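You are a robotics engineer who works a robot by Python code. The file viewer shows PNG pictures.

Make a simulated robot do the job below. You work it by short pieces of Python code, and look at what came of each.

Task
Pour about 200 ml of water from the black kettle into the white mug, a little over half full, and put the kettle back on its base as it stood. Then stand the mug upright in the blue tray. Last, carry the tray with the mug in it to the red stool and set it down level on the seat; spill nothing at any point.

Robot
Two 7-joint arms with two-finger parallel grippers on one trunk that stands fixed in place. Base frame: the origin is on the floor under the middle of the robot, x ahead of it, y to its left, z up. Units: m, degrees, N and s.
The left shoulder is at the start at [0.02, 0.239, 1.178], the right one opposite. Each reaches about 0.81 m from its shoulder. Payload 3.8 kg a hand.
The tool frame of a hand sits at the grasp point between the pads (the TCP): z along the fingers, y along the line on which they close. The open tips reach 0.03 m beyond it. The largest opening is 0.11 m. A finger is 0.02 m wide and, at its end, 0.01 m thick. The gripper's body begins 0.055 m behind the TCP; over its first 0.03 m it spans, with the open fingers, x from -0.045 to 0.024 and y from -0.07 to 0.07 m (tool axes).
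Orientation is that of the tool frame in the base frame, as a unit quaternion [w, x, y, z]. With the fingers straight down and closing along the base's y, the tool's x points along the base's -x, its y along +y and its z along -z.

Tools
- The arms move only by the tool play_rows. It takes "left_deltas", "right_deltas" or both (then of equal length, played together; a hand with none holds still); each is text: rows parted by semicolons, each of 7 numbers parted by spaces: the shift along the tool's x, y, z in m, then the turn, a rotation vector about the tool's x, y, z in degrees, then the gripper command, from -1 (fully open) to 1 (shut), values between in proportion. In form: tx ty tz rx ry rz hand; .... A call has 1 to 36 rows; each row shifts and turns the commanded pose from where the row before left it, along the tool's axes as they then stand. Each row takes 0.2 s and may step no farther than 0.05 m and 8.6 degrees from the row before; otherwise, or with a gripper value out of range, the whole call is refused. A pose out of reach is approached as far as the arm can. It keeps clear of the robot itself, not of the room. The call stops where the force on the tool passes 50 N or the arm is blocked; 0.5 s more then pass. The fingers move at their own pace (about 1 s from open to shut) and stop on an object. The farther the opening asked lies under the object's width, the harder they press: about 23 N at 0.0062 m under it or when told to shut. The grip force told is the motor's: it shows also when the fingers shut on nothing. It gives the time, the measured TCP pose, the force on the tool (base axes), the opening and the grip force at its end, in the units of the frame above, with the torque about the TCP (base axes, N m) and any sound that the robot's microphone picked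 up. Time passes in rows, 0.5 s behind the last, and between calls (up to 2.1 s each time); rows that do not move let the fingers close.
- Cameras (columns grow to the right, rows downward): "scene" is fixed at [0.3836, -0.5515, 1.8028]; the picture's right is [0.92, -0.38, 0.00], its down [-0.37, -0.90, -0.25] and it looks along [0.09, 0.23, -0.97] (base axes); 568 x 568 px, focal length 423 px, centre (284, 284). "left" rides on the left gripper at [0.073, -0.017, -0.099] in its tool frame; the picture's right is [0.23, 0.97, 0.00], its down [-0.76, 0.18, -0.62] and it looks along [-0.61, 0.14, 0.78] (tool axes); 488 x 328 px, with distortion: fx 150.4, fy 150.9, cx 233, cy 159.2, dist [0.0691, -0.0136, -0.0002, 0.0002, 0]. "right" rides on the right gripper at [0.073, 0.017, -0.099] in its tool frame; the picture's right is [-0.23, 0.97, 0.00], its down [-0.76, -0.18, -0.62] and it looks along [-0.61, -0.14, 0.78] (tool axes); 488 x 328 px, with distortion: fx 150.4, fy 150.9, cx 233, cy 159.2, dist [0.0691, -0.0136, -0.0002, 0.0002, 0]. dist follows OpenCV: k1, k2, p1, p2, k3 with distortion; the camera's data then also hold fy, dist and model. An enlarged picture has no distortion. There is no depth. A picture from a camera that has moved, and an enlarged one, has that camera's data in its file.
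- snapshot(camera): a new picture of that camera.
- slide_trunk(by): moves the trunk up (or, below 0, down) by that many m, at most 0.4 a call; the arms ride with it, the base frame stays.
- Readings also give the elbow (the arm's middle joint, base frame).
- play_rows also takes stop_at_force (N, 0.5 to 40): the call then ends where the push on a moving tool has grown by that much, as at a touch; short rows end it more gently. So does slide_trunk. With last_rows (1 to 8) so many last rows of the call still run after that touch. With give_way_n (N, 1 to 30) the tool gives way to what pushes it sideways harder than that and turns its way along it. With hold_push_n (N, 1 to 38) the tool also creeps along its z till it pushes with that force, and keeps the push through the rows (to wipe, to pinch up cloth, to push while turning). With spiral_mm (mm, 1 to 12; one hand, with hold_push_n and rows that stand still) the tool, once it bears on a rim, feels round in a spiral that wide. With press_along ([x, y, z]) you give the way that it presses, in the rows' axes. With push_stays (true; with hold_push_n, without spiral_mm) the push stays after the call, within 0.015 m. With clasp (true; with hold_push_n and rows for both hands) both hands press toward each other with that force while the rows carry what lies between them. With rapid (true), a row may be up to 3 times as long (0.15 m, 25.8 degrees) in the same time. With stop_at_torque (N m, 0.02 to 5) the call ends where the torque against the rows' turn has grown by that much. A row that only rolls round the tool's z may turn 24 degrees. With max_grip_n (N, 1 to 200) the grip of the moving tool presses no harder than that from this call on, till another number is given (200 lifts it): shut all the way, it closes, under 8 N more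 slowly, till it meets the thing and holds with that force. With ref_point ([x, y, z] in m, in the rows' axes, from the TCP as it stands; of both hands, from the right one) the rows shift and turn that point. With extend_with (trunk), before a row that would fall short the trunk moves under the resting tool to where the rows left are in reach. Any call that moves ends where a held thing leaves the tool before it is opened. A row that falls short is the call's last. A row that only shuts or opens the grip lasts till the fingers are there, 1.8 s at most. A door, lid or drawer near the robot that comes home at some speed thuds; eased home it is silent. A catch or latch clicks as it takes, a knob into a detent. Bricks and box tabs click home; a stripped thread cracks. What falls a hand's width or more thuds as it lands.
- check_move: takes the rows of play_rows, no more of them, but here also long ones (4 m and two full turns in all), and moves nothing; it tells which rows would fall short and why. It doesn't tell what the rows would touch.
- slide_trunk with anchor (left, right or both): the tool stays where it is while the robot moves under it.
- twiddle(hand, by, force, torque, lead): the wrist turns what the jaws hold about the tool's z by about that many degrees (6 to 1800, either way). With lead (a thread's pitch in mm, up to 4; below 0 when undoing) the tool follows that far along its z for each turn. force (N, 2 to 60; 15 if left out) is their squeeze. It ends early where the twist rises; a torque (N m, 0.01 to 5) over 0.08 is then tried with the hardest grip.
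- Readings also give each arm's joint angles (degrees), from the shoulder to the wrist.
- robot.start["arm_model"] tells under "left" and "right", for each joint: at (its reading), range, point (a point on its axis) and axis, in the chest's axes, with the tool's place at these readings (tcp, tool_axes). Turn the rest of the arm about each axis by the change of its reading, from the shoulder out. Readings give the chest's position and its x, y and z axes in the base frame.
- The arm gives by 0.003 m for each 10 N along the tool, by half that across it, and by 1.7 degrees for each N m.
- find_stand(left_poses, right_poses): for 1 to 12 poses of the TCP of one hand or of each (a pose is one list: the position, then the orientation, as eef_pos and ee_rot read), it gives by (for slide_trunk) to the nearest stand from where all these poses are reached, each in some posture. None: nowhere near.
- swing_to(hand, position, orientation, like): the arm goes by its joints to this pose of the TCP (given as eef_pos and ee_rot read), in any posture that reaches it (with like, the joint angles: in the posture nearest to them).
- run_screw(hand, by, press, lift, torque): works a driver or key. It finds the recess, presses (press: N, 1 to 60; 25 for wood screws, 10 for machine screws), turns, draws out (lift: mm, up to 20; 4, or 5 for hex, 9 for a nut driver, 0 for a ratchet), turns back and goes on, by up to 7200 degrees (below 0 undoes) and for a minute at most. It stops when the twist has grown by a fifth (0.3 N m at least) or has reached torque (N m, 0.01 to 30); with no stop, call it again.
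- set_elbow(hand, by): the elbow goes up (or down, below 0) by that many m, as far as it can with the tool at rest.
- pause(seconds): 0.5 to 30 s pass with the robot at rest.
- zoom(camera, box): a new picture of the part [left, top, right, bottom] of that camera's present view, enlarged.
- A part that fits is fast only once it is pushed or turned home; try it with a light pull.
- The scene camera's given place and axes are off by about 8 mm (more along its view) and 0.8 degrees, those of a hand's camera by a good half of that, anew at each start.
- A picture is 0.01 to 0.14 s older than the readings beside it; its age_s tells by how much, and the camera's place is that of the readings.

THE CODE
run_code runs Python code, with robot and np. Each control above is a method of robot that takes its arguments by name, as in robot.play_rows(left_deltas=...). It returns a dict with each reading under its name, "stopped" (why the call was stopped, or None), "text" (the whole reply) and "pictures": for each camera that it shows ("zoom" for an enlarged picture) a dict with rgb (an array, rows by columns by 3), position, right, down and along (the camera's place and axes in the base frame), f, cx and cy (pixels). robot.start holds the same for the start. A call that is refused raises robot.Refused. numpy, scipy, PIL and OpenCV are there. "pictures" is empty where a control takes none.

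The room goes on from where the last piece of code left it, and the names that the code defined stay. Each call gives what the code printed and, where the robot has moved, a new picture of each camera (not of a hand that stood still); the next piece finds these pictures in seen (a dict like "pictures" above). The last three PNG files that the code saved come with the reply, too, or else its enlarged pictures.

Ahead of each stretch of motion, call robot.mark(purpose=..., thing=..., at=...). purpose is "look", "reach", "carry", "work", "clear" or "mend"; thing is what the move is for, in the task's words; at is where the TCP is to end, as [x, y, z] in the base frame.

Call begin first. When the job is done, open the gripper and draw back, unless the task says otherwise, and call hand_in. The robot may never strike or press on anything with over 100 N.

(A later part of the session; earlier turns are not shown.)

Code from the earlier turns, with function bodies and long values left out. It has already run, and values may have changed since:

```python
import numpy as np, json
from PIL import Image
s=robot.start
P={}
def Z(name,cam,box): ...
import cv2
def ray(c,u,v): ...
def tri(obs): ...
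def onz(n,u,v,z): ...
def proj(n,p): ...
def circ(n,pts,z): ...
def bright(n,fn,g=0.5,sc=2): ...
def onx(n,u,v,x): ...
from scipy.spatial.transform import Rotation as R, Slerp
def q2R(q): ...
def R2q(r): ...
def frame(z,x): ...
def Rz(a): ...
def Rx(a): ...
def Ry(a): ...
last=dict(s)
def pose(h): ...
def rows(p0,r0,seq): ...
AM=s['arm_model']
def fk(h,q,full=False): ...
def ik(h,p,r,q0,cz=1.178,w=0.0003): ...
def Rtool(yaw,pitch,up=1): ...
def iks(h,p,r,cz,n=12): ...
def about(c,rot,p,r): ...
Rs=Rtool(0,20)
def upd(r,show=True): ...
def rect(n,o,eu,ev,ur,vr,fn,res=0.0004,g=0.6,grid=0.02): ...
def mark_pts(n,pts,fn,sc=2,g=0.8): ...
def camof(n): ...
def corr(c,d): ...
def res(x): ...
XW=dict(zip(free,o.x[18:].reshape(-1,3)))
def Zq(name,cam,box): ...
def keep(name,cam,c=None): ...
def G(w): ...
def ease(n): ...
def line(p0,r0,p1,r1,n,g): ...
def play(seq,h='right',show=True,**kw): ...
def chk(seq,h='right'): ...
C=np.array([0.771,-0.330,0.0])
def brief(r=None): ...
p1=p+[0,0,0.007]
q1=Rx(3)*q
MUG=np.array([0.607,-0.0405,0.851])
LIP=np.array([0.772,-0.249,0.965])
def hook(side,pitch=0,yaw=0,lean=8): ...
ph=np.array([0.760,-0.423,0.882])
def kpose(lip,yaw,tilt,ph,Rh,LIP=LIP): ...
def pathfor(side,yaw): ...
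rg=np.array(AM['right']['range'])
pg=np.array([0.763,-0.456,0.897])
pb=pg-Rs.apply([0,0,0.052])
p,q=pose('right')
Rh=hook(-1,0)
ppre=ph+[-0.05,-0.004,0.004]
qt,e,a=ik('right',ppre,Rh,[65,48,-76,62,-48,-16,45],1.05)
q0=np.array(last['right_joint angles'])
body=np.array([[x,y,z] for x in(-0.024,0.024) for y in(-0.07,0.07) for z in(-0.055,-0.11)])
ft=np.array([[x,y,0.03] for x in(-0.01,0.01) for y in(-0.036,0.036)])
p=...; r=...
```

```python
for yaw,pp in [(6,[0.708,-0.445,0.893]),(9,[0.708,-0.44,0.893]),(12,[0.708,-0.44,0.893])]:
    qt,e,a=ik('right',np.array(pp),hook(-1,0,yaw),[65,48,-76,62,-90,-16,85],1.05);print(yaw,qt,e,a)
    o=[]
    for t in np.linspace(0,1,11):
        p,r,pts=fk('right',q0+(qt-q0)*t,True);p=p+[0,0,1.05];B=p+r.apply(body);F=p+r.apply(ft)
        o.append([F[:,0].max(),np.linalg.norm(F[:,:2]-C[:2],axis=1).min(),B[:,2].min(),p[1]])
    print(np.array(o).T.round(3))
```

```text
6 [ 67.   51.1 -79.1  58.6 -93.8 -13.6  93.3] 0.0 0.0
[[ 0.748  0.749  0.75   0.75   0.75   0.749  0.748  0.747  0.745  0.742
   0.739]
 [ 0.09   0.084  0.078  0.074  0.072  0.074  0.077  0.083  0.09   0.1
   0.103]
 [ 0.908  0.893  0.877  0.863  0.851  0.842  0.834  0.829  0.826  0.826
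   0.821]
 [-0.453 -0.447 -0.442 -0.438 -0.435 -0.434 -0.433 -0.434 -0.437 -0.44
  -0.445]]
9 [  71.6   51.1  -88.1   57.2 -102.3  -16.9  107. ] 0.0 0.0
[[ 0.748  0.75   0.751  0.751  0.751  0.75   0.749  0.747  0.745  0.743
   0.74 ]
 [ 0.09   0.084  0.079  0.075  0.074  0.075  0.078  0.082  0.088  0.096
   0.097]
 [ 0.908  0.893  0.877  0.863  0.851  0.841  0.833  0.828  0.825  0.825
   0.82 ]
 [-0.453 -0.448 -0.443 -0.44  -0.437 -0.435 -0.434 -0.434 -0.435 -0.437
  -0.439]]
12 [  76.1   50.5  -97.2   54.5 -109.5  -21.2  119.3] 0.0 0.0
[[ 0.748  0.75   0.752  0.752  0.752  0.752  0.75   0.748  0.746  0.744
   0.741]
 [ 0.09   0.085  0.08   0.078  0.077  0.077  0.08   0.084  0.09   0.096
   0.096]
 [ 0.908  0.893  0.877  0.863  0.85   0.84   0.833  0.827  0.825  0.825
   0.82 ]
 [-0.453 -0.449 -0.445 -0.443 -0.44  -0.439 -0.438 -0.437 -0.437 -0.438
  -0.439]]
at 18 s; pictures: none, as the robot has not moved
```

```python
pp=np.array([0.70,-0.453,0.892]);Rp=hook(-1,0,8)
qt,e,a=ik('right',pp,Rp,[65,48,-76,62,-90,-16,85],1.05);print(qt,e,a)
o=[]
for t in np.linspace(0,1,11):
    p,r,pts=fk('right',q0+(qt-q0)*t,True);p=p+[0,0,1.05];F=p+r.apply(ft)
    o.append([F[:,0].max(),np.linalg.norm(F[:,:2]-C[:2],axis=1).min()])
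o=np.array(o);print(o.T.round(3))
assert o[:,1].min()>0.077 and o[:,0].max()<0.753
robot.mark(purpose='reach',thing='black kettle',at=ph.round(4).tolist())
r=upd(robot.swing_to(hand='right',position=pp.tolist(),orientation=R2q(Rp),like=qt.tolist()),False);brief(r)
CMD={'right':(pp,Rp),'left':pose('left')}
def play(seq,h='right',**kw):
    r=upd(robot.play_rows(**{h+'_deltas':rows(*CMD[h],seq)},**kw),False)
    CMD[h]=(np.array(seq[-1][0],float),seq[-1][1]) if r['stopped'] is None else pose(h)
    brief(r);p,q=pose(h);print('   err mm',((p-CMD[h][0])*1000).round(1),'deg',(q*CMD[h][1].inv()).as_rotvec(degrees=True).round(2),'cz',r['chest position'][2])
    return r
def chk(seq,h='right'):
    print(robot.check_move(**{h+'_deltas':rows(*CMD[h],seq)})['text'])
for yaw in(0,15,25):
    chk([(p,r,0) for p,r in pathfor(-1,yaw)])
Zq('R7','right',[130,40,350,200])
```

```text
[  70.4   53.   -86.6   58.6 -101.4  -16.7  105.4] 0.0 0.0
[[0.748 0.749 0.749 0.748 0.747 0.746 0.744 0.742 0.739 0.735 0.732]
 [0.09  0.086 0.082 0.08  0.08  0.082 0.087 0.093 0.101 0.11  0.113]]
st None t 20.0 p [ 0.7007 -0.453   0.8904] z [0.99  0.14  0.002] y [-0.018  0.141 -0.99 ] F [-0.5, -0.5, -0.7] T [0.01, -0.02, -0.02] w 0.0503 0.1 q [69.7, 52.8, -85.5, 58.3, -102.5, -16.7, 106.0] {}
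every row is in reach
every row is in reach
every row is in reach
at 20 s; pictures: scene, right, 059_zoom.png
```

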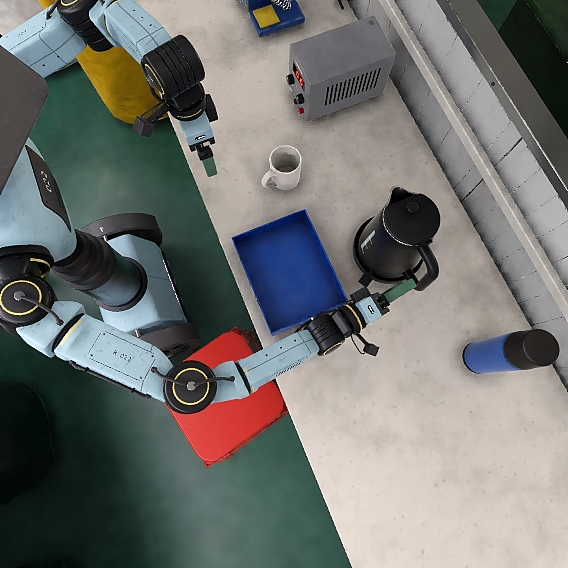

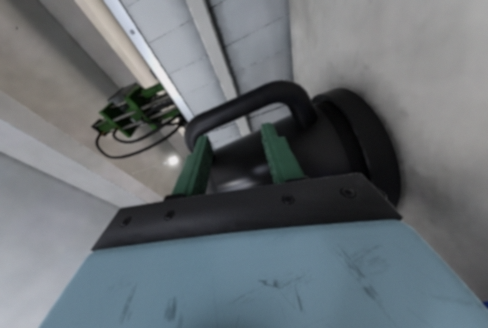

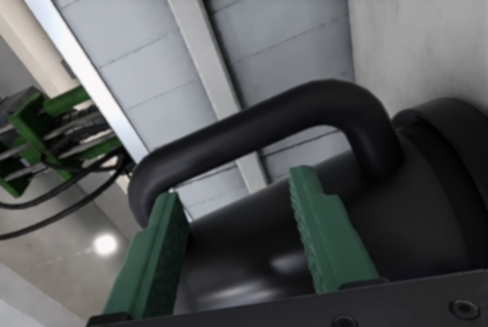

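```python
ims=[rect('R7',[x,0,0],[0,1,0],[0,0,1],(-0.36,-0.50),(1.0,0.74),'tmp.png',res=0.0003) for x in(0.768,0.772,0.776)]
im=Image.new('RGB',(sum(i.width for i in ims),ims[0].height))
for i,j in enumerate(ims): im.paste(j,(i*j.width,0))
im.save('side3.png')
import os;os.remove('tmp.png')
```

```text
at 20 s; pictures: side3.png
```

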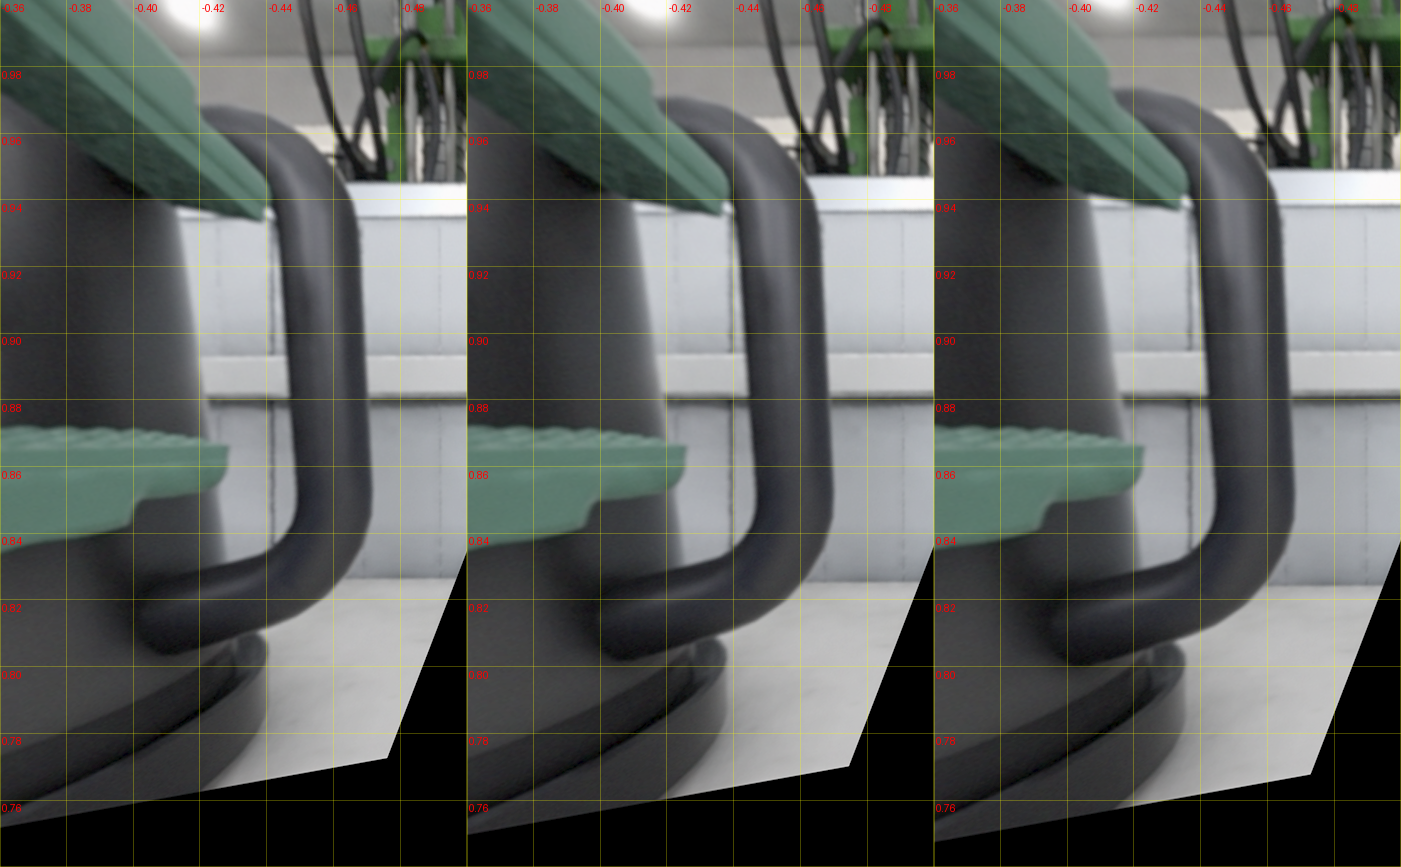

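```python
def bez(pts,t):
    pts=[np.array(p,float) for p in pts]
    while len(pts)>1: pts=[a+(b-a)*t for a,b in zip(pts[:-1],pts[1:])]
    return pts[0]
def curve(pts,r0,r1,n,g,rs=1.0):
    sl=Slerp([0,1],R.concatenate([r0,r1]))
    return [(bez(pts,t),sl(min(t*rs,1)),g) for t in ease(n)]
ph=np.array([0.760,-0.4238,0.884]);Rh=hook(-1,0,0,6.5)
p0,r0=CMD['right']
r=play(curve([p0,[0.715,-0.424,0.884],[0.73,-0.4238,0.884],ph],r0,Rh,8,G(0.07)))
Zq('S8','scene',[350,200,460,310]);Zq('R8','right',[120,20,380,220])
```

```text
st None t 21.9 p [ 0.76   -0.4242  0.8841] z [ 1.     0.005 -0.003] y [-0.003  0.113 -0.994] F [0.2, -0.1, -0.4] T [-0.02, 0.03, -0.03] w 0.0704 0.0 q [69.1, 36.1, -77.7, 38.7, -92.6, -13.1, 89.0] {}
   err mm [ 0.  -0.4  0.1] deg [-0.02  0.16  0.3 ] cz 1.05
at 22 s; pictures: scene, right, 062_zoom.png, 063_zoom.png
```

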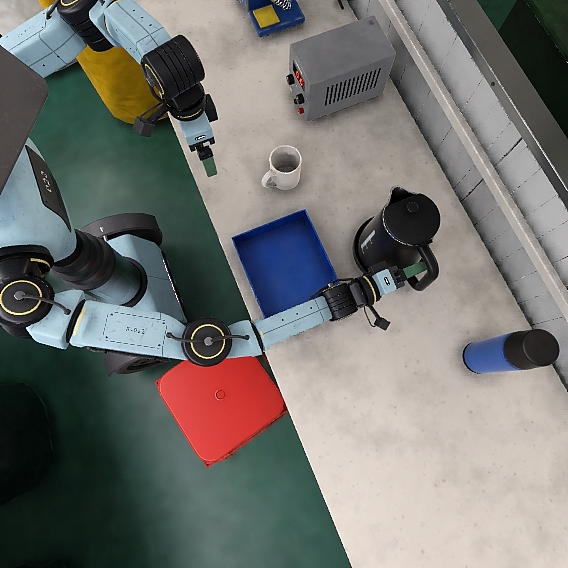

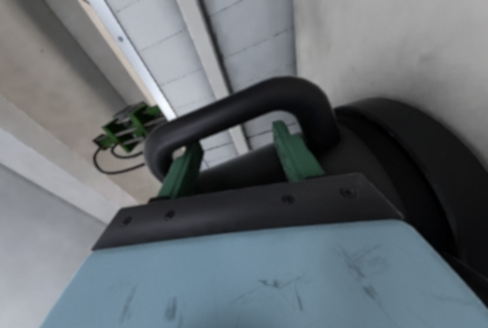

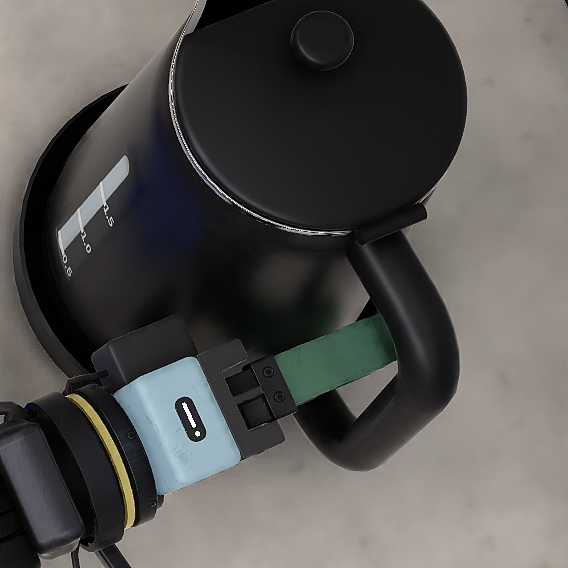

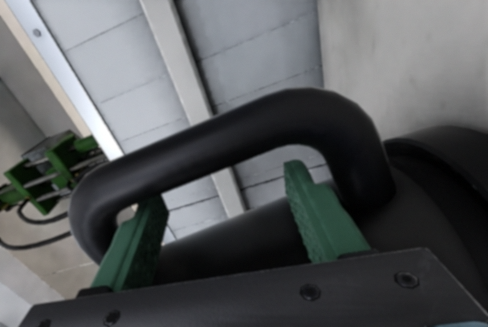

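```python
r=play([(ph,Rh,G(w)) for w in(0.078,0.084,0.090,0.098,0.11,0.11)])
Zq('S9','scene',[350,200,460,310]);Zq('R9','right',[120,20,380,220])
```

```text
st None t 33.5 p [ 0.761  -0.4229  0.8854] z [ 1.     0.004 -0.002] y [-0.002  0.104 -0.995] F [0.4, -0.5, 3.1] T [-0.36, 0.1, 0.02] w 0.09 0.0 q [69.2, 36.1, -77.8, 38.6, -92.8, -13.1, 88.8] {'left_mean force': [-0.01, -0.03, 0.05], 'right_mean force': [-0.3, 0.52, 2.04]}
   err mm [1.  0.9 1.4] deg [-0.54  0.1   0.24] cz 1.0502
at 34 s; pictures: scene, right, 066_zoom.png, 067_zoom.png
```

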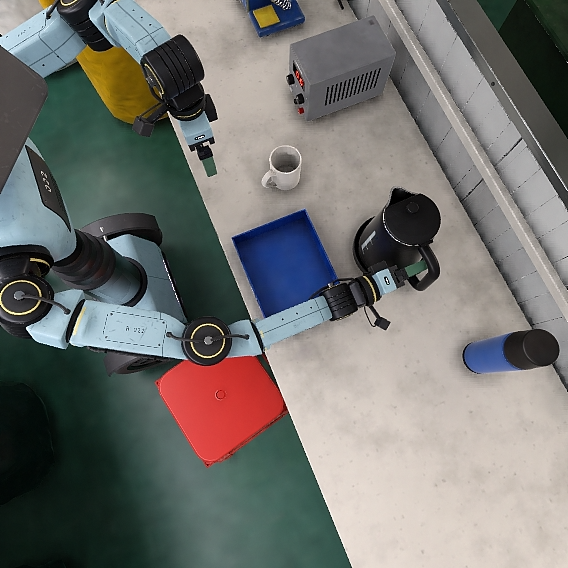

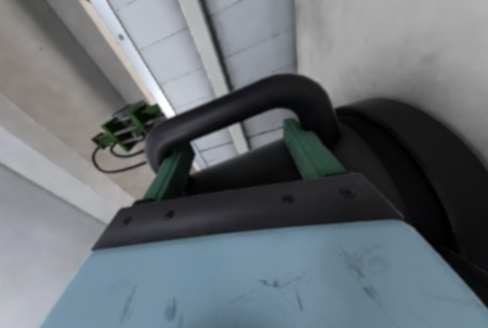

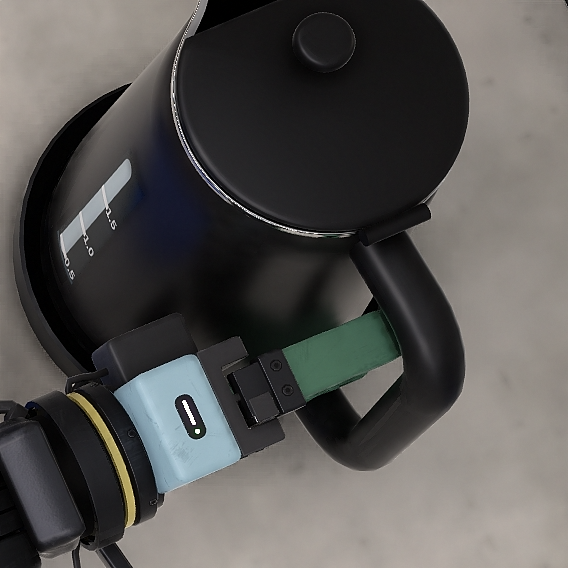

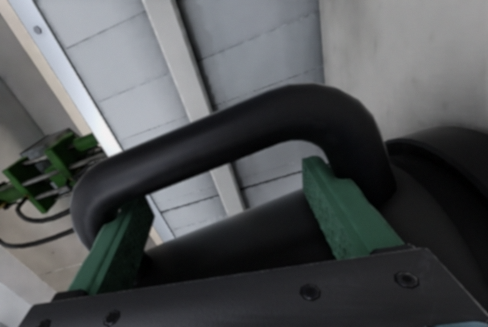

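```python
p1=ph+[0,0,0.012];q1=Rx(1.5)*Rh
robot.mark(purpose='carry',thing='black kettle',at=[0.63,-0.2,0.97])
r=play(line(ph,Rh,p1,q1,6,-1)+[(p1,q1,-1)]*5)
Zq('S10','scene',[350,200,460,310]);Zq('R10','right',[120,20,380,220])
```

```text
st None t 36.1 p [ 0.7613 -0.4251  0.8925] z [ 1.    -0.004 -0.008] y [-0.008  0.106 -0.994] F [-0.7, 0.2, -14.1] T [-0.98, 0.15, 0.0] w 0.0904 0.0 q [68.3, 37.1, -73.3, 41.5, -86.0, -10.8, 78.5] {'left_mean force': [0.01, -0.12, 0.1], 'right_mean force': [-0.14, -0.3, -13.75]}
   err mm [ 1.3 -1.3 -3.5] deg [-1.93  0.47 -0.2 ] cz 1.0502
at 36 s; pictures: scene, right, 070_zoom.png, 071_zoom.png
```

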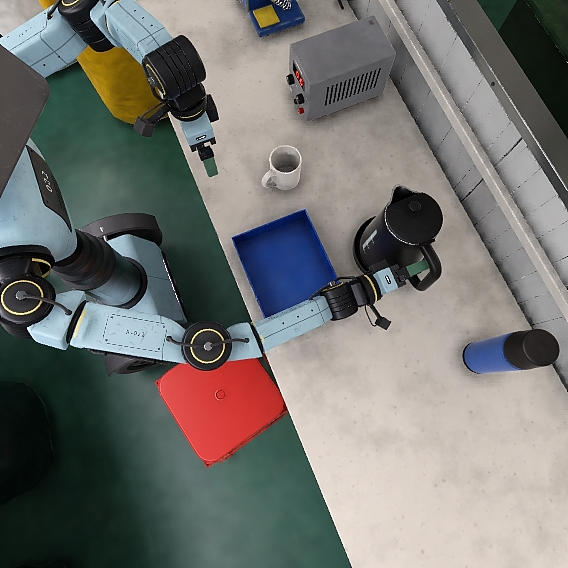

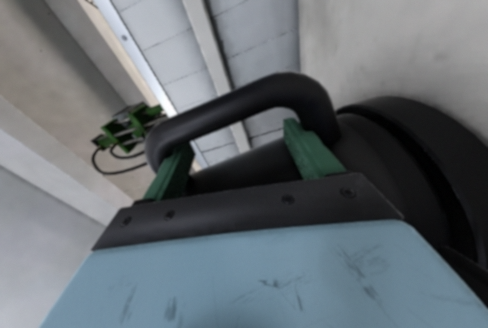

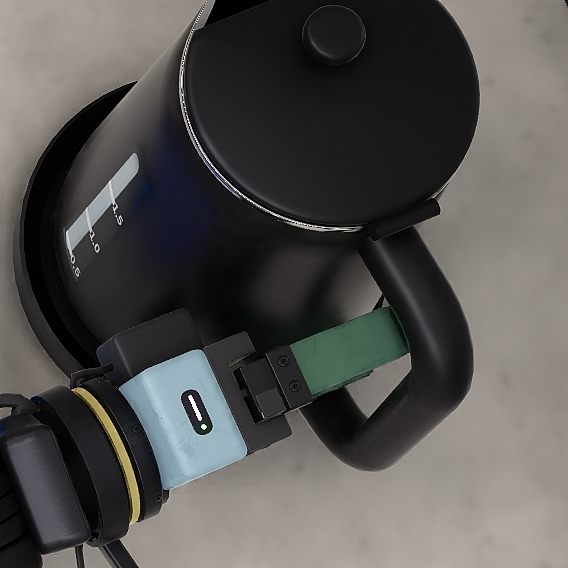

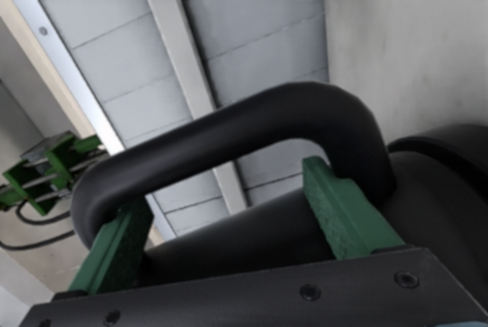

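```python
p2=ph+[0,0,0.045]
r=play(line(*CMD['right'],p2,Rh,6,-1))
r=upd(robot.pause(seconds=3),False);brief(r)
Zq('S11','scene',[335,160,475,300]);Zq('R11','right',[120,20,380,220])
a=np.abs(P['R11']['rgb'].astype(int)-P['R9']['rgb']).clip(0,60)*4
Image.fromarray(np.concatenate([a.astype(np.uint8),P['R11']['rgb']],0)).resize((976,1308)).save('diff.png');bright('S11','S11.png',0.8)
```

```text
st None t 39.9 p [ 0.761  -0.4257  0.9252] z [ 1.     0.    -0.004] y [-0.004  0.082 -0.997] F [0.4, -0.1, -13.6] T [-1.02, 0.17, 0.0] w 0.0905 0.0 q [71.6, 39.8, -75.1, 46.3, -65.3, -9.2, 58.3] {}
   err mm [ 1.  -1.9 -3.8] deg [-1.8   0.23  0.01] cz 1.0502
st None t 43.0 p [ 0.7611 -0.4259  0.9254] z [ 1.     0.    -0.004] y [-0.004  0.082 -0.997] F [0.0, -0.4, -14.3] T [-1.02, 0.17, 0.04] w 0.0908 0.0 q [71.6, 39.8, -75.0, 46.2, -65.5, -9.2, 58.3] {'left_mean force': [0.05, -0.04, 0.05], 'right_mean force': [-0.01, 0.12, -13.87]}
at 43 s; pictures: scene, right, diff.png, S11.png
```

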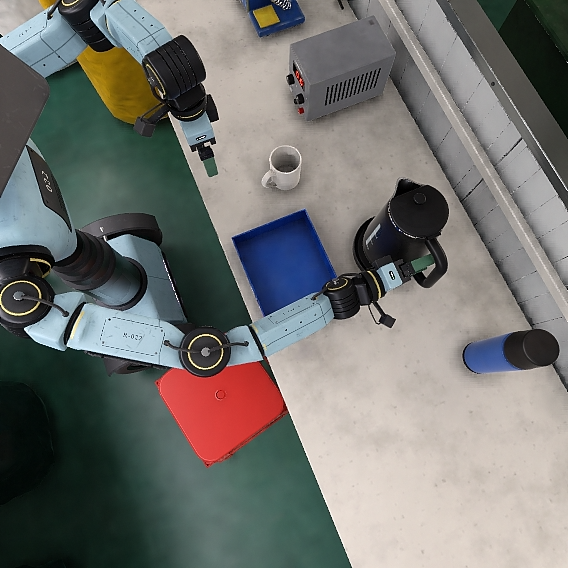

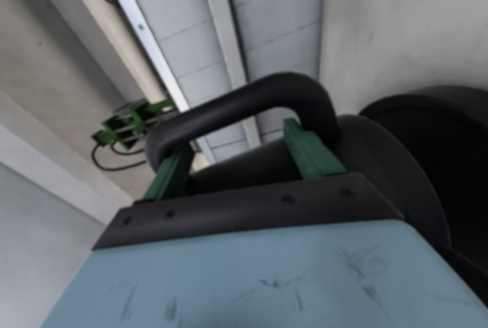

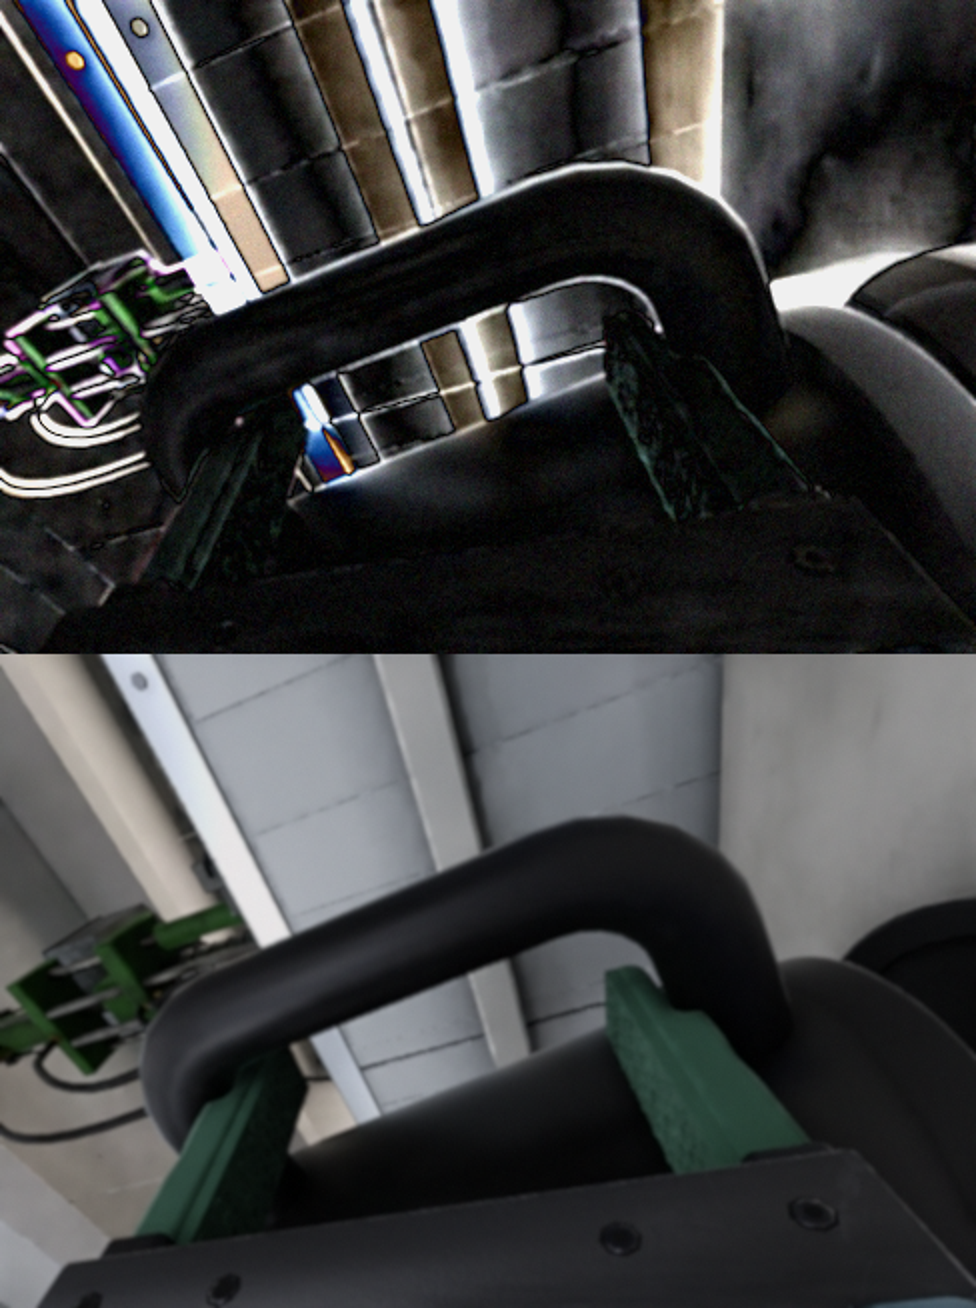

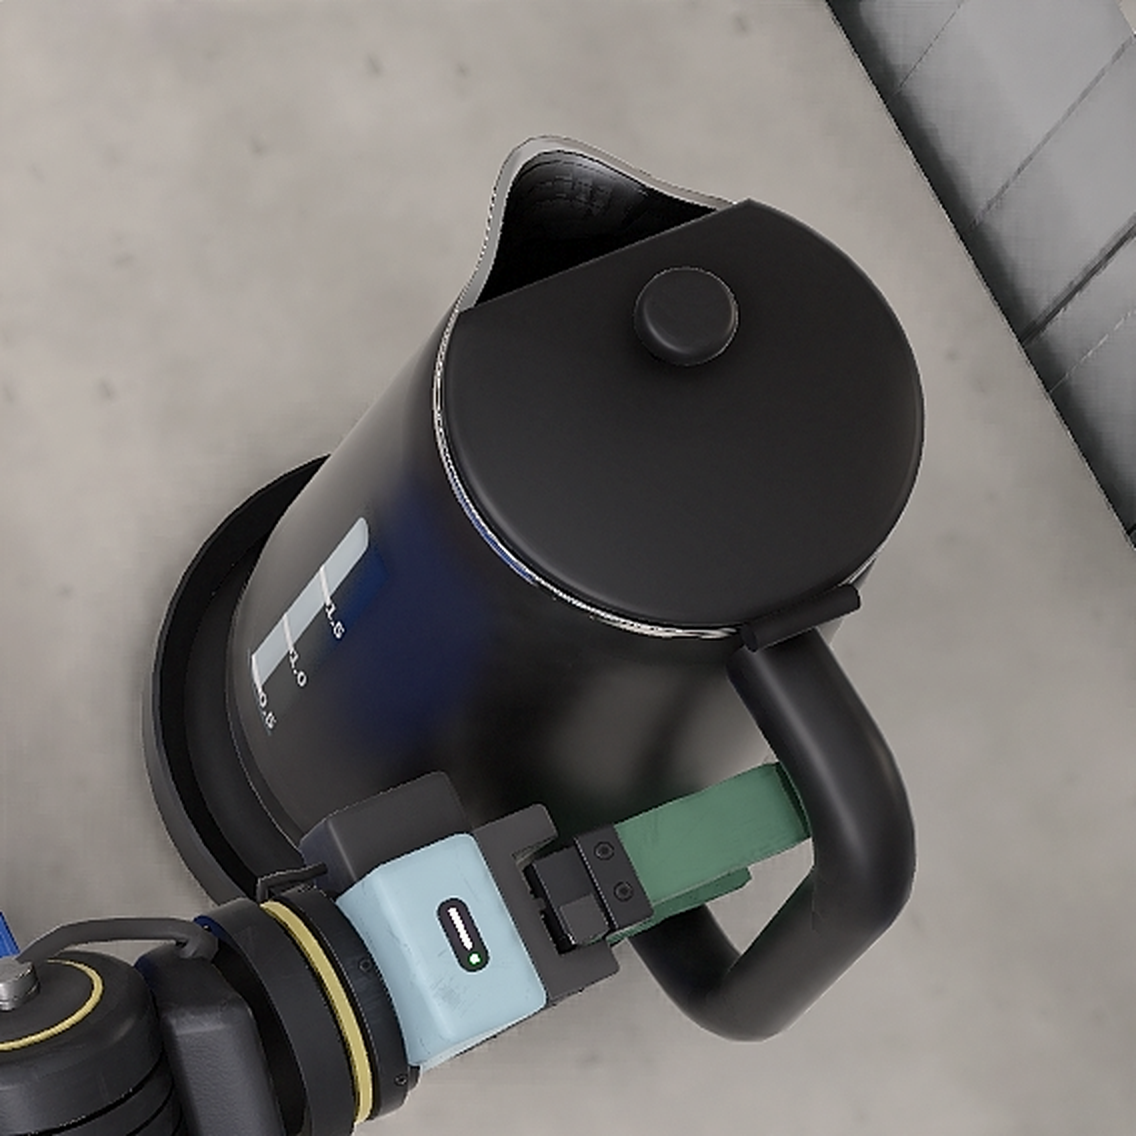

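```python
W0=13.87
# kettle frame: origin at the lip, axes as the base frame when it stood
KP={'lip':[0,0,0],'knob':XW['knob']-XW['spout'],'hn':XW['hn']-XW['spout'],'hf':XW['hf']-XW['spout']}
pw=np.array([0.761,-0.4229,0.8854]);Rw=R.from_rotvec([-0.54,0.1,0.24],degrees=True)*Rh
top=pw+Rw.apply([0,-0.055,0.011])
lip0,K0=about(top,Rx(-0.8),XW['spout']+[0.001,-0.001,0],R.identity())
LT=Rw.inv().apply(lip0-pw);KT=Rw.inv()*K0
def kettle(p=None,q=None):
    if p is None:p,q=pose('right')
    return p+q.apply(LT),q*KT
def hand(lip,yaw,tilt):
    q=Rz(yaw)*Rx(-tilt)*KT.inv();return np.array(lip)-q.apply(LT),q
l,K=kettle();print(l,K.as_euler('xyz',degrees=True))
print((proj('S11',l+K.apply(np.array(list(KP.values()))))*2).round(),'seen (535,138),(690,312),(750,637),(853,597)')
ang=np.radians(np.arange(0,360,4));cloud=[]
for h in np.linspace(0,0.192,49):
    rr=0.059+0.02*min(h/0.165,1)+0.023*max(0,1-h/0.05)*np.exp(-((ang-np.pi/2)/0.35)**2)
    cloud+=list(np.stack([rr*np.cos(ang),rr*np.sin(ang)-0.082,-h+0*ang],1))
cloud=np.array(cloud)
def clear(l,K):
    X=l+K.apply(cloud)
    dm=np.hypot(np.maximum(np.linalg.norm(X[:,:2]-MUG[:2],axis=1)-0.04,0),np.maximum(X[:,2]-0.851,0)).min()
    dt=np.linalg.norm(np.maximum(np.maximum([0.411,-0.423,0]-X,X-[0.611,-0.163,0.802]),0),axis=1).min()
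    db=np.hypot(np.maximum(np.linalg.norm(X[:,:2]-C[:2],axis=1)-0.092,0),np.maximum(X[:,2]-0.787,0)).min()
    return np.array([dm,dt,db,X[:,2].min()-0.758]).round(3)
YAW=26
def lipat(t):
    return MUG+Rz(YAW).apply([0,-0.017,np.interp(t,[30,35,45,52,58,65,80],[0.135,0.12,0.078,0.048,0.032,0.026,0.022])])
for t in[35,40,45,50,55,60,65,70,80]: print(t,lipat(t).round(3),clear(lipat(t),Rz(YAW)*Rx(-t)))
t0=-K.as_euler('xyz',degrees=True)[0]
way=[(l+(lipat(35)-l)*u+[0,0,0.02*np.sin(np.pi*u)],YAW*u,t0+(35-t0)*u**1.5) for u in ease(24)]
print(np.array([clear(a,Rz(b)*Rx(-c)) for a,b,c in way]).min(0))
# capacity against tilt
g=np.mgrid[-0.08:0.08:0.002,-0.165:0.005:0.002,-0.18:0:0.002].reshape(3,-1).T
rr=np.hypot(g[:,0],g[:,1]+0.082);aa=np.arctan2(g[:,1]+0.082,g[:,0]);h=-g[:,2]
g=g[rr<0.056+0.02*np.minimum(h/0.165,1)+0.023*np.maximum(0,1-h/0.05)*np.exp(-((aa-np.pi/2)/0.35)**2)]
print([(t,int((Rx(-t).apply(g+[0,0.003,0])[:,2]<0).sum()*0.008)) for t in range(35,86,5)])
```

```text
[ 0.77497447 -0.25061575  0.99919771] [-2.06038935  0.12265416 -0.22784502]
[[528. 145.]
 [689. 317.]
 [744. 642.]
 [852. 600.]] seen (535,138),(690,312),(750,637),(853,597)
35 [ 0.614 -0.056  0.971] [0.059 0.028 0.094 0.057]
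40 [ 0.614 -0.056  0.95 ] [0.058 0.024 0.084 0.047]
45 [ 0.614 -0.056  0.929] [0.053 0.023 0.074 0.037]
50 [ 0.614 -0.056  0.908] [0.044 0.023 0.064 0.028]
55 [ 0.614 -0.056  0.891] [0.032 0.024 0.057 0.025]
60 [ 0.614 -0.056  0.881] [0.025 0.029 0.052 0.03 ]
65 [ 0.614 -0.056  0.877] [0.023 0.037 0.049 0.041]
70 [ 0.614 -0.056  0.876] [0.024 0.047 0.049 0.055]
80 [ 0.614 -0.056  0.873] [0.022 0.069 0.066 0.085]
[0.059 0.028 0.021 0.05 ]
[(35, 1941), (40, 1790), (45, 1587), (50, 1361), (55, 1090), (60, 831), (65, 600), (70, 402), (75, 236), (80, 107), (85, 24)]
at 43 s; pictures: none, as the robot has not moved
```

```python
def cmdfor(lip,yaw,tilt):
    p,q=hand(lip,yaw,tilt)
    d=1.8*np.cos(np.radians(tilt))
    ax=Rz(yaw).apply([1,0,0])
    return p+Rz(yaw).apply([-0.001,0.0015*np.cos(np.radians(tilt)),0.0036]),R.from_rotvec(ax*d,degrees=True)*q,-1
way=[(l+(lipat(40)-l)*u+[0,0,0.025*np.sin(np.pi*u)],YAW*u,t0+(40-t0)*u**1.4) for u in ease(26)]
print(np.array([clear(a,Rz(b)*Rx(-c)) for a,b,c in way]).min(0))
seq=[cmdfor(*w) for w in way];chk(seq)
robot.mark(purpose='carry',thing='black kettle',at=seq[-1][0].round(4).tolist())
r=play(seq)
l,K=kettle();print(l,K.as_euler('xyz',degrees=True))
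def look(tag):
    Zq('S'+tag,'scene',[245,115,375,245]);Zq('L'+tag,'left',[150,110,270,200]);Zq('R'+tag,'right',[120,20,380,220])
look('12')
pts=list(l+K.apply(np.array(list(KP.values()))))+[MUG,np.r_[l[:2],0.851]]
mark_pts('S12',pts,'a.png');mark_pts('L12',pts,'b.png');bright('R12','c.png',0.8)
```

```text
[0.058 0.024 0.021 0.047]
every row is in reach
st None t 50.9 p [ 0.6827 -0.2263  0.9993] z [ 0.898  0.439 -0.01 ] y [ 0.229 -0.488 -0.842] F [0.1, 0.3, -12.9] T [-0.51, -0.08, -0.03] w 0.0909 0.1 q [97.3, 47.1, -109.6, 84.8, -45.8, -16.5, 20.8] {}
   err mm [ 0.8 -0.3 -3.9] deg [-0.82 -0.01 -0.09] cz 1.0486
[ 0.61365528 -0.0550463   0.95167471] [-39.36675582   0.34900329  25.91095965]
at 51 s; pictures: scene, right, a.png, b.png, c.png
```

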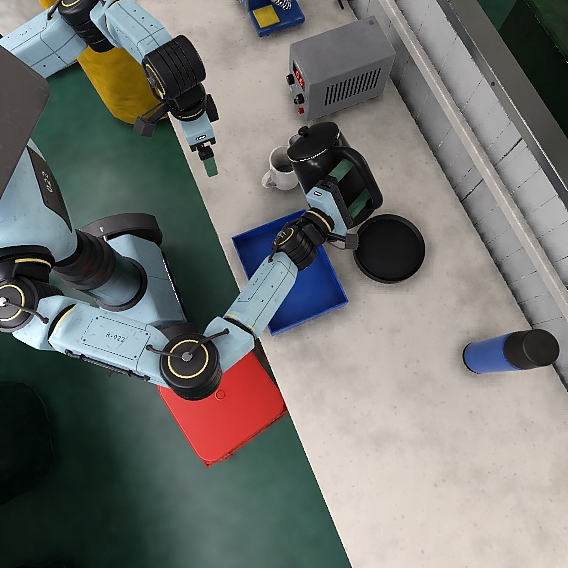

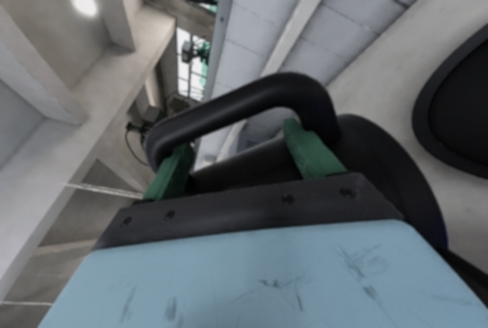

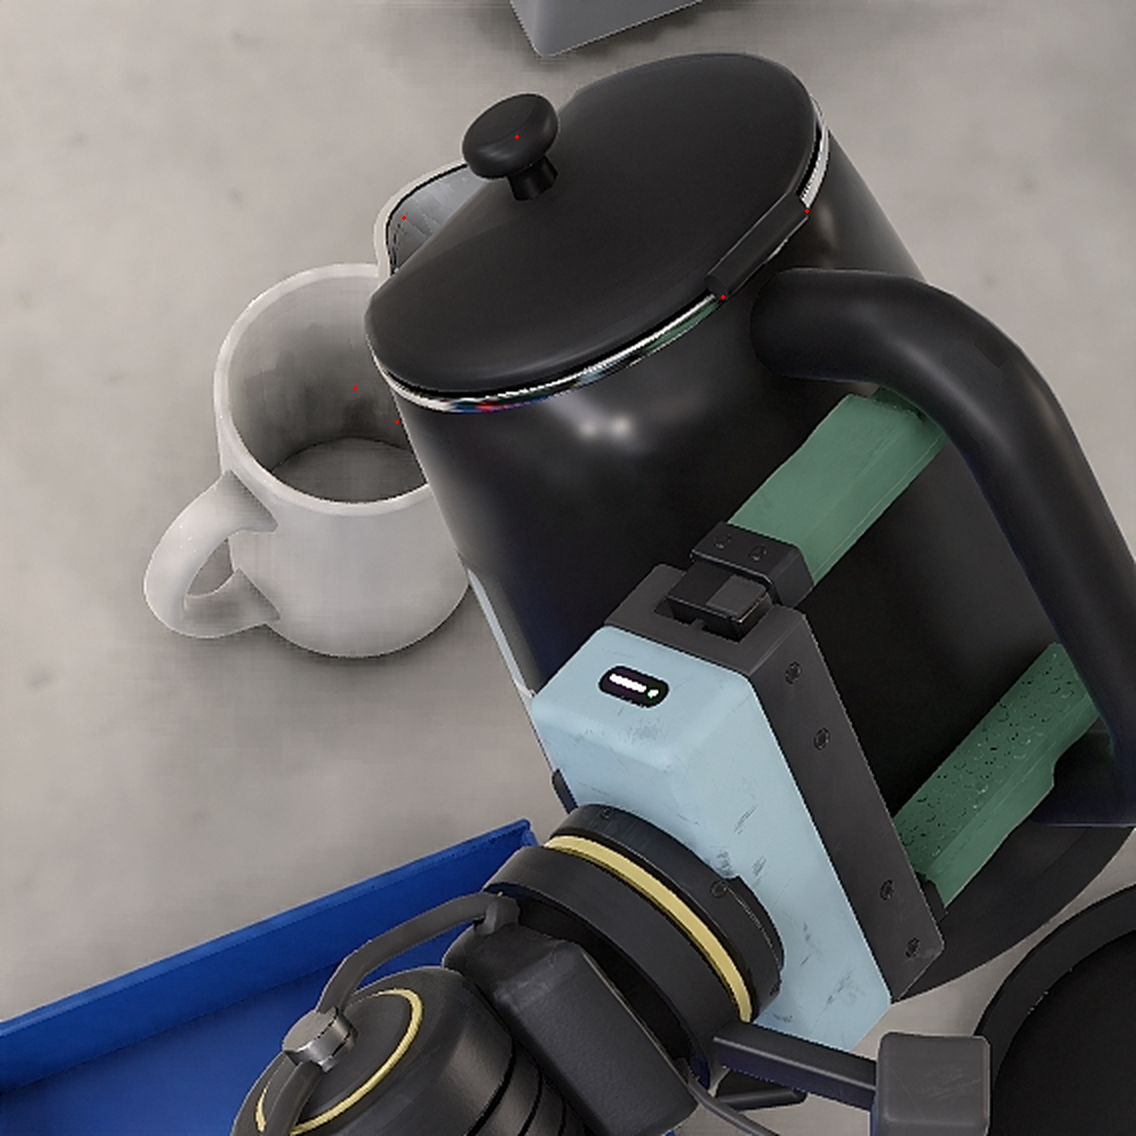

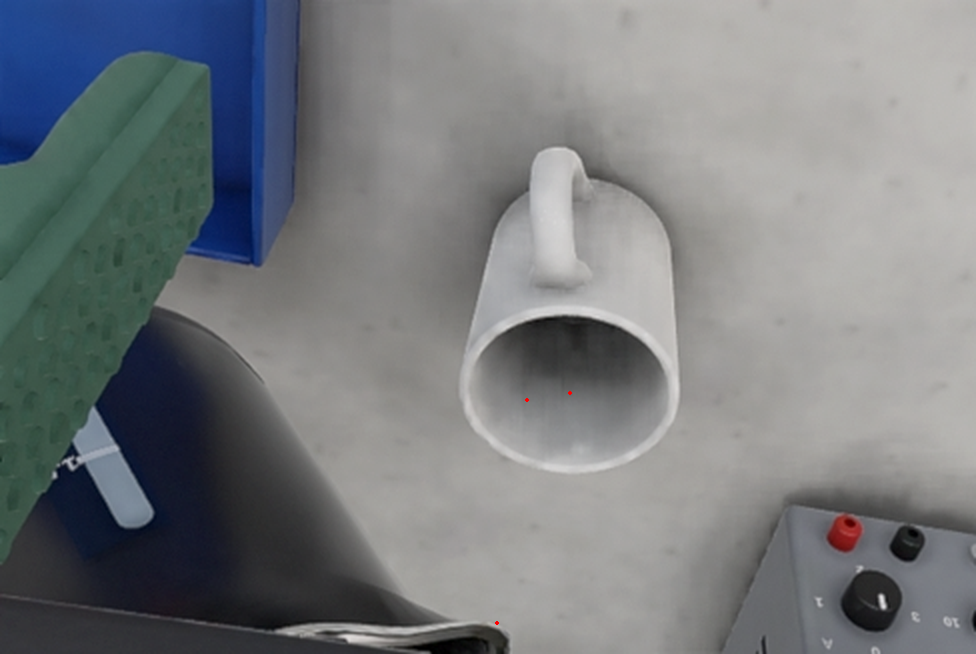

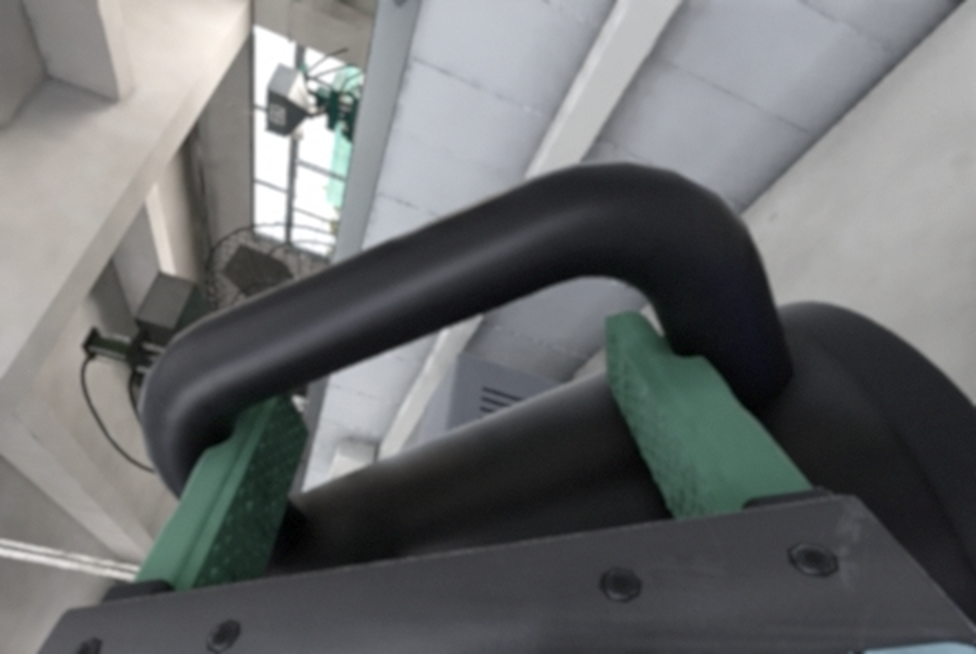

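```python
print(tri([('S12',195,101.5),('L12',252,316)]))
def lipat(t):
    return MUG+Rz(YAW).apply([0,-0.022,np.interp(t,[30,35,45,52,58,65,80],[0.135,0.12,0.078,0.046,0.029,0.021,0.018])])
TILT=40
def tilt_to(t,n,still=0):
    global TILT
    seq=[cmdfor(lipat(TILT+(t-TILT)*u),YAW,TILT+(t-TILT)*u) for u in ease(n)]
    seq+=[seq[-1]]*still
    r=upd(robot.play_rows(right_deltas=rows(*CMD['right'],seq)),False)
    assert r['stopped'] is None,r['stopped']
    CMD['right']=seq[-1][:2];TILT=t
    l,K=kettle();m=r.get('right_mean force')
    print('t',r['clock'],'tilt',K.as_euler('xyz',degrees=True).round(1),'lip',l.round(4),'F',r['right_wrist_force'][2],'mean',m,'ml',None if m is None else round((W0+m[2])/9.81*1000),'T',r['right_ft_torque'],'w',r['right_width'],{k:r[k] for k in r if k not in s and 'allow' not in k and 'mean' not in k and k!='pictures'})
    return r
def weigh(sec):
    r=upd(robot.pause(seconds=sec),False);m=r['right_mean force'];print('t',r['clock'],m,'ml',round((W0+m[2])/9.81*1000),r['right_ft_torque'],{k:r[k] for k in r if k not in s and 'allow' not in k and 'mean' not in k and k!='pictures'});return (W0+m[2])/9.81*1000
def look(tag):
    Zq('S'+tag,'scene',[250,120,330,200]);Zq('L'+tag,'left',[170,122,274,200])
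    bright('S'+tag,'a.png',0.9);bright('L'+tag,'b.png',0.9)
robot.mark(purpose='work',thing='black kettle',at=cmdfor(lipat(65),YAW,65)[0].round(4).tolist())
tilt_to(53,12);weigh(1.5);look('13')
```

```text
(array([ 0.6106, -0.0529,  0.957 ]), [0.0001, 0.0001])
t 53.8 tilt [-52.1   0.3  25.8] lip [ 0.6161 -0.0596  0.8972] F -13.9 mean None ml None T [-0.31, 0.02, 0.01] w 0.0905 {}
t 55.4 [-0.06, 0.21, -13.93] ml -6 [-0.3, 0.06, 0.0] {}
at 56 s; pictures: scene, right, a.png, b.png
```

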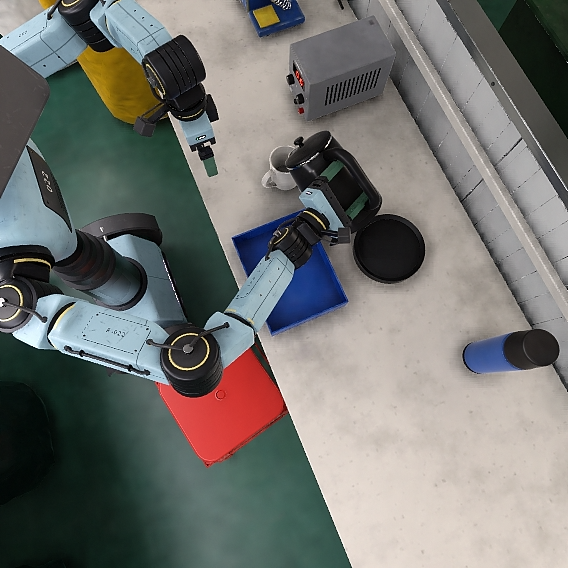

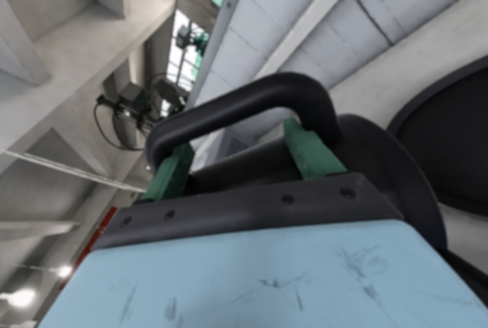

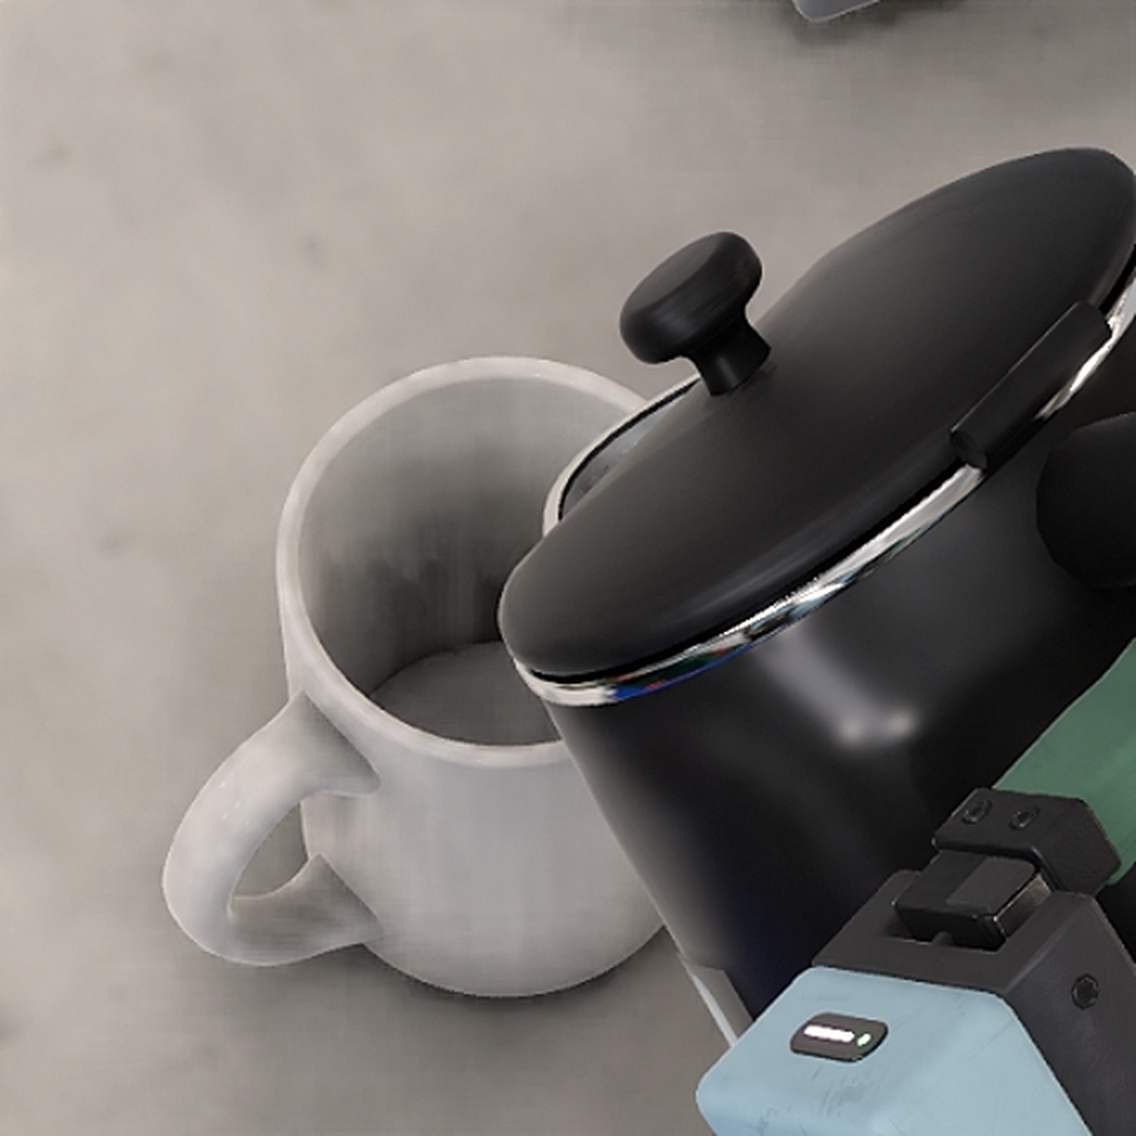

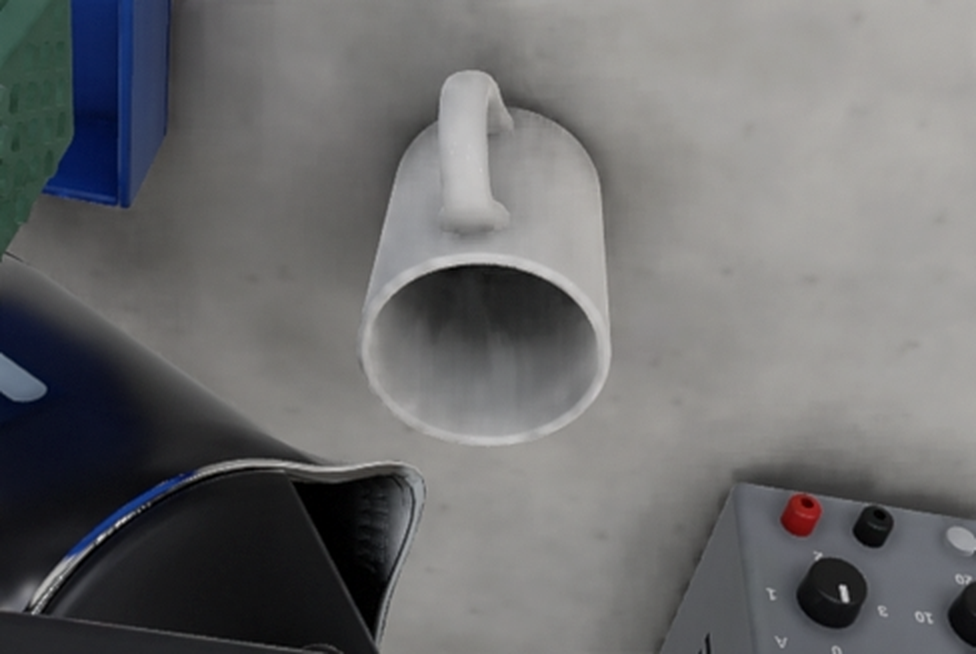

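```python
strip=[]
def grab():
    a=robot.zoom(camera='left',box=[192,140,246,198])['pictures']['zoom']['rgb'];b=robot.zoom(camera='scene',box=[262,138,310,186])['pictures']['zoom']['rgb']
    strip.append(np.concatenate([a[:,80:407][:327],cv2.resize(b,(327,327),interpolation=cv2.INTER_AREA)],0))
for t,n in [(57,4),(59.5,3),(62,3)]:
    r=tilt_to(t,n,3);grab()
    if (W0+r['right_mean force'][2])/9.81*1000>35: break
Image.fromarray(np.concatenate(strip,1)).save('c.png');look('14')
```

```text
t 59.1 tilt [-56.1   0.5  25.9] lip [ 0.6147 -0.0585  0.8856] F -14.1 mean [0.26, 0.25, -13.94] ml -7 T [-0.21, 0.08, 0.02] w 0.0906 {}
t 60.7 tilt [-58.9   0.5  25.7] lip [ 0.616  -0.0597  0.8801] F -14.1 mean [-0.01, -0.11, -13.85] ml 2 T [-0.14, 0.04, 0.03] w 0.0906 {}
t 62.3 tilt [-61.    0.7  25.6] lip [ 0.6152 -0.0583  0.8783] F -14.4 mean [-0.12, 0.16, -13.48] ml 40 T [-0.13, 0.1, 0.03] w 0.091 {}
at 63 s; pictures: scene, right, c.png, a.png, b.png
```

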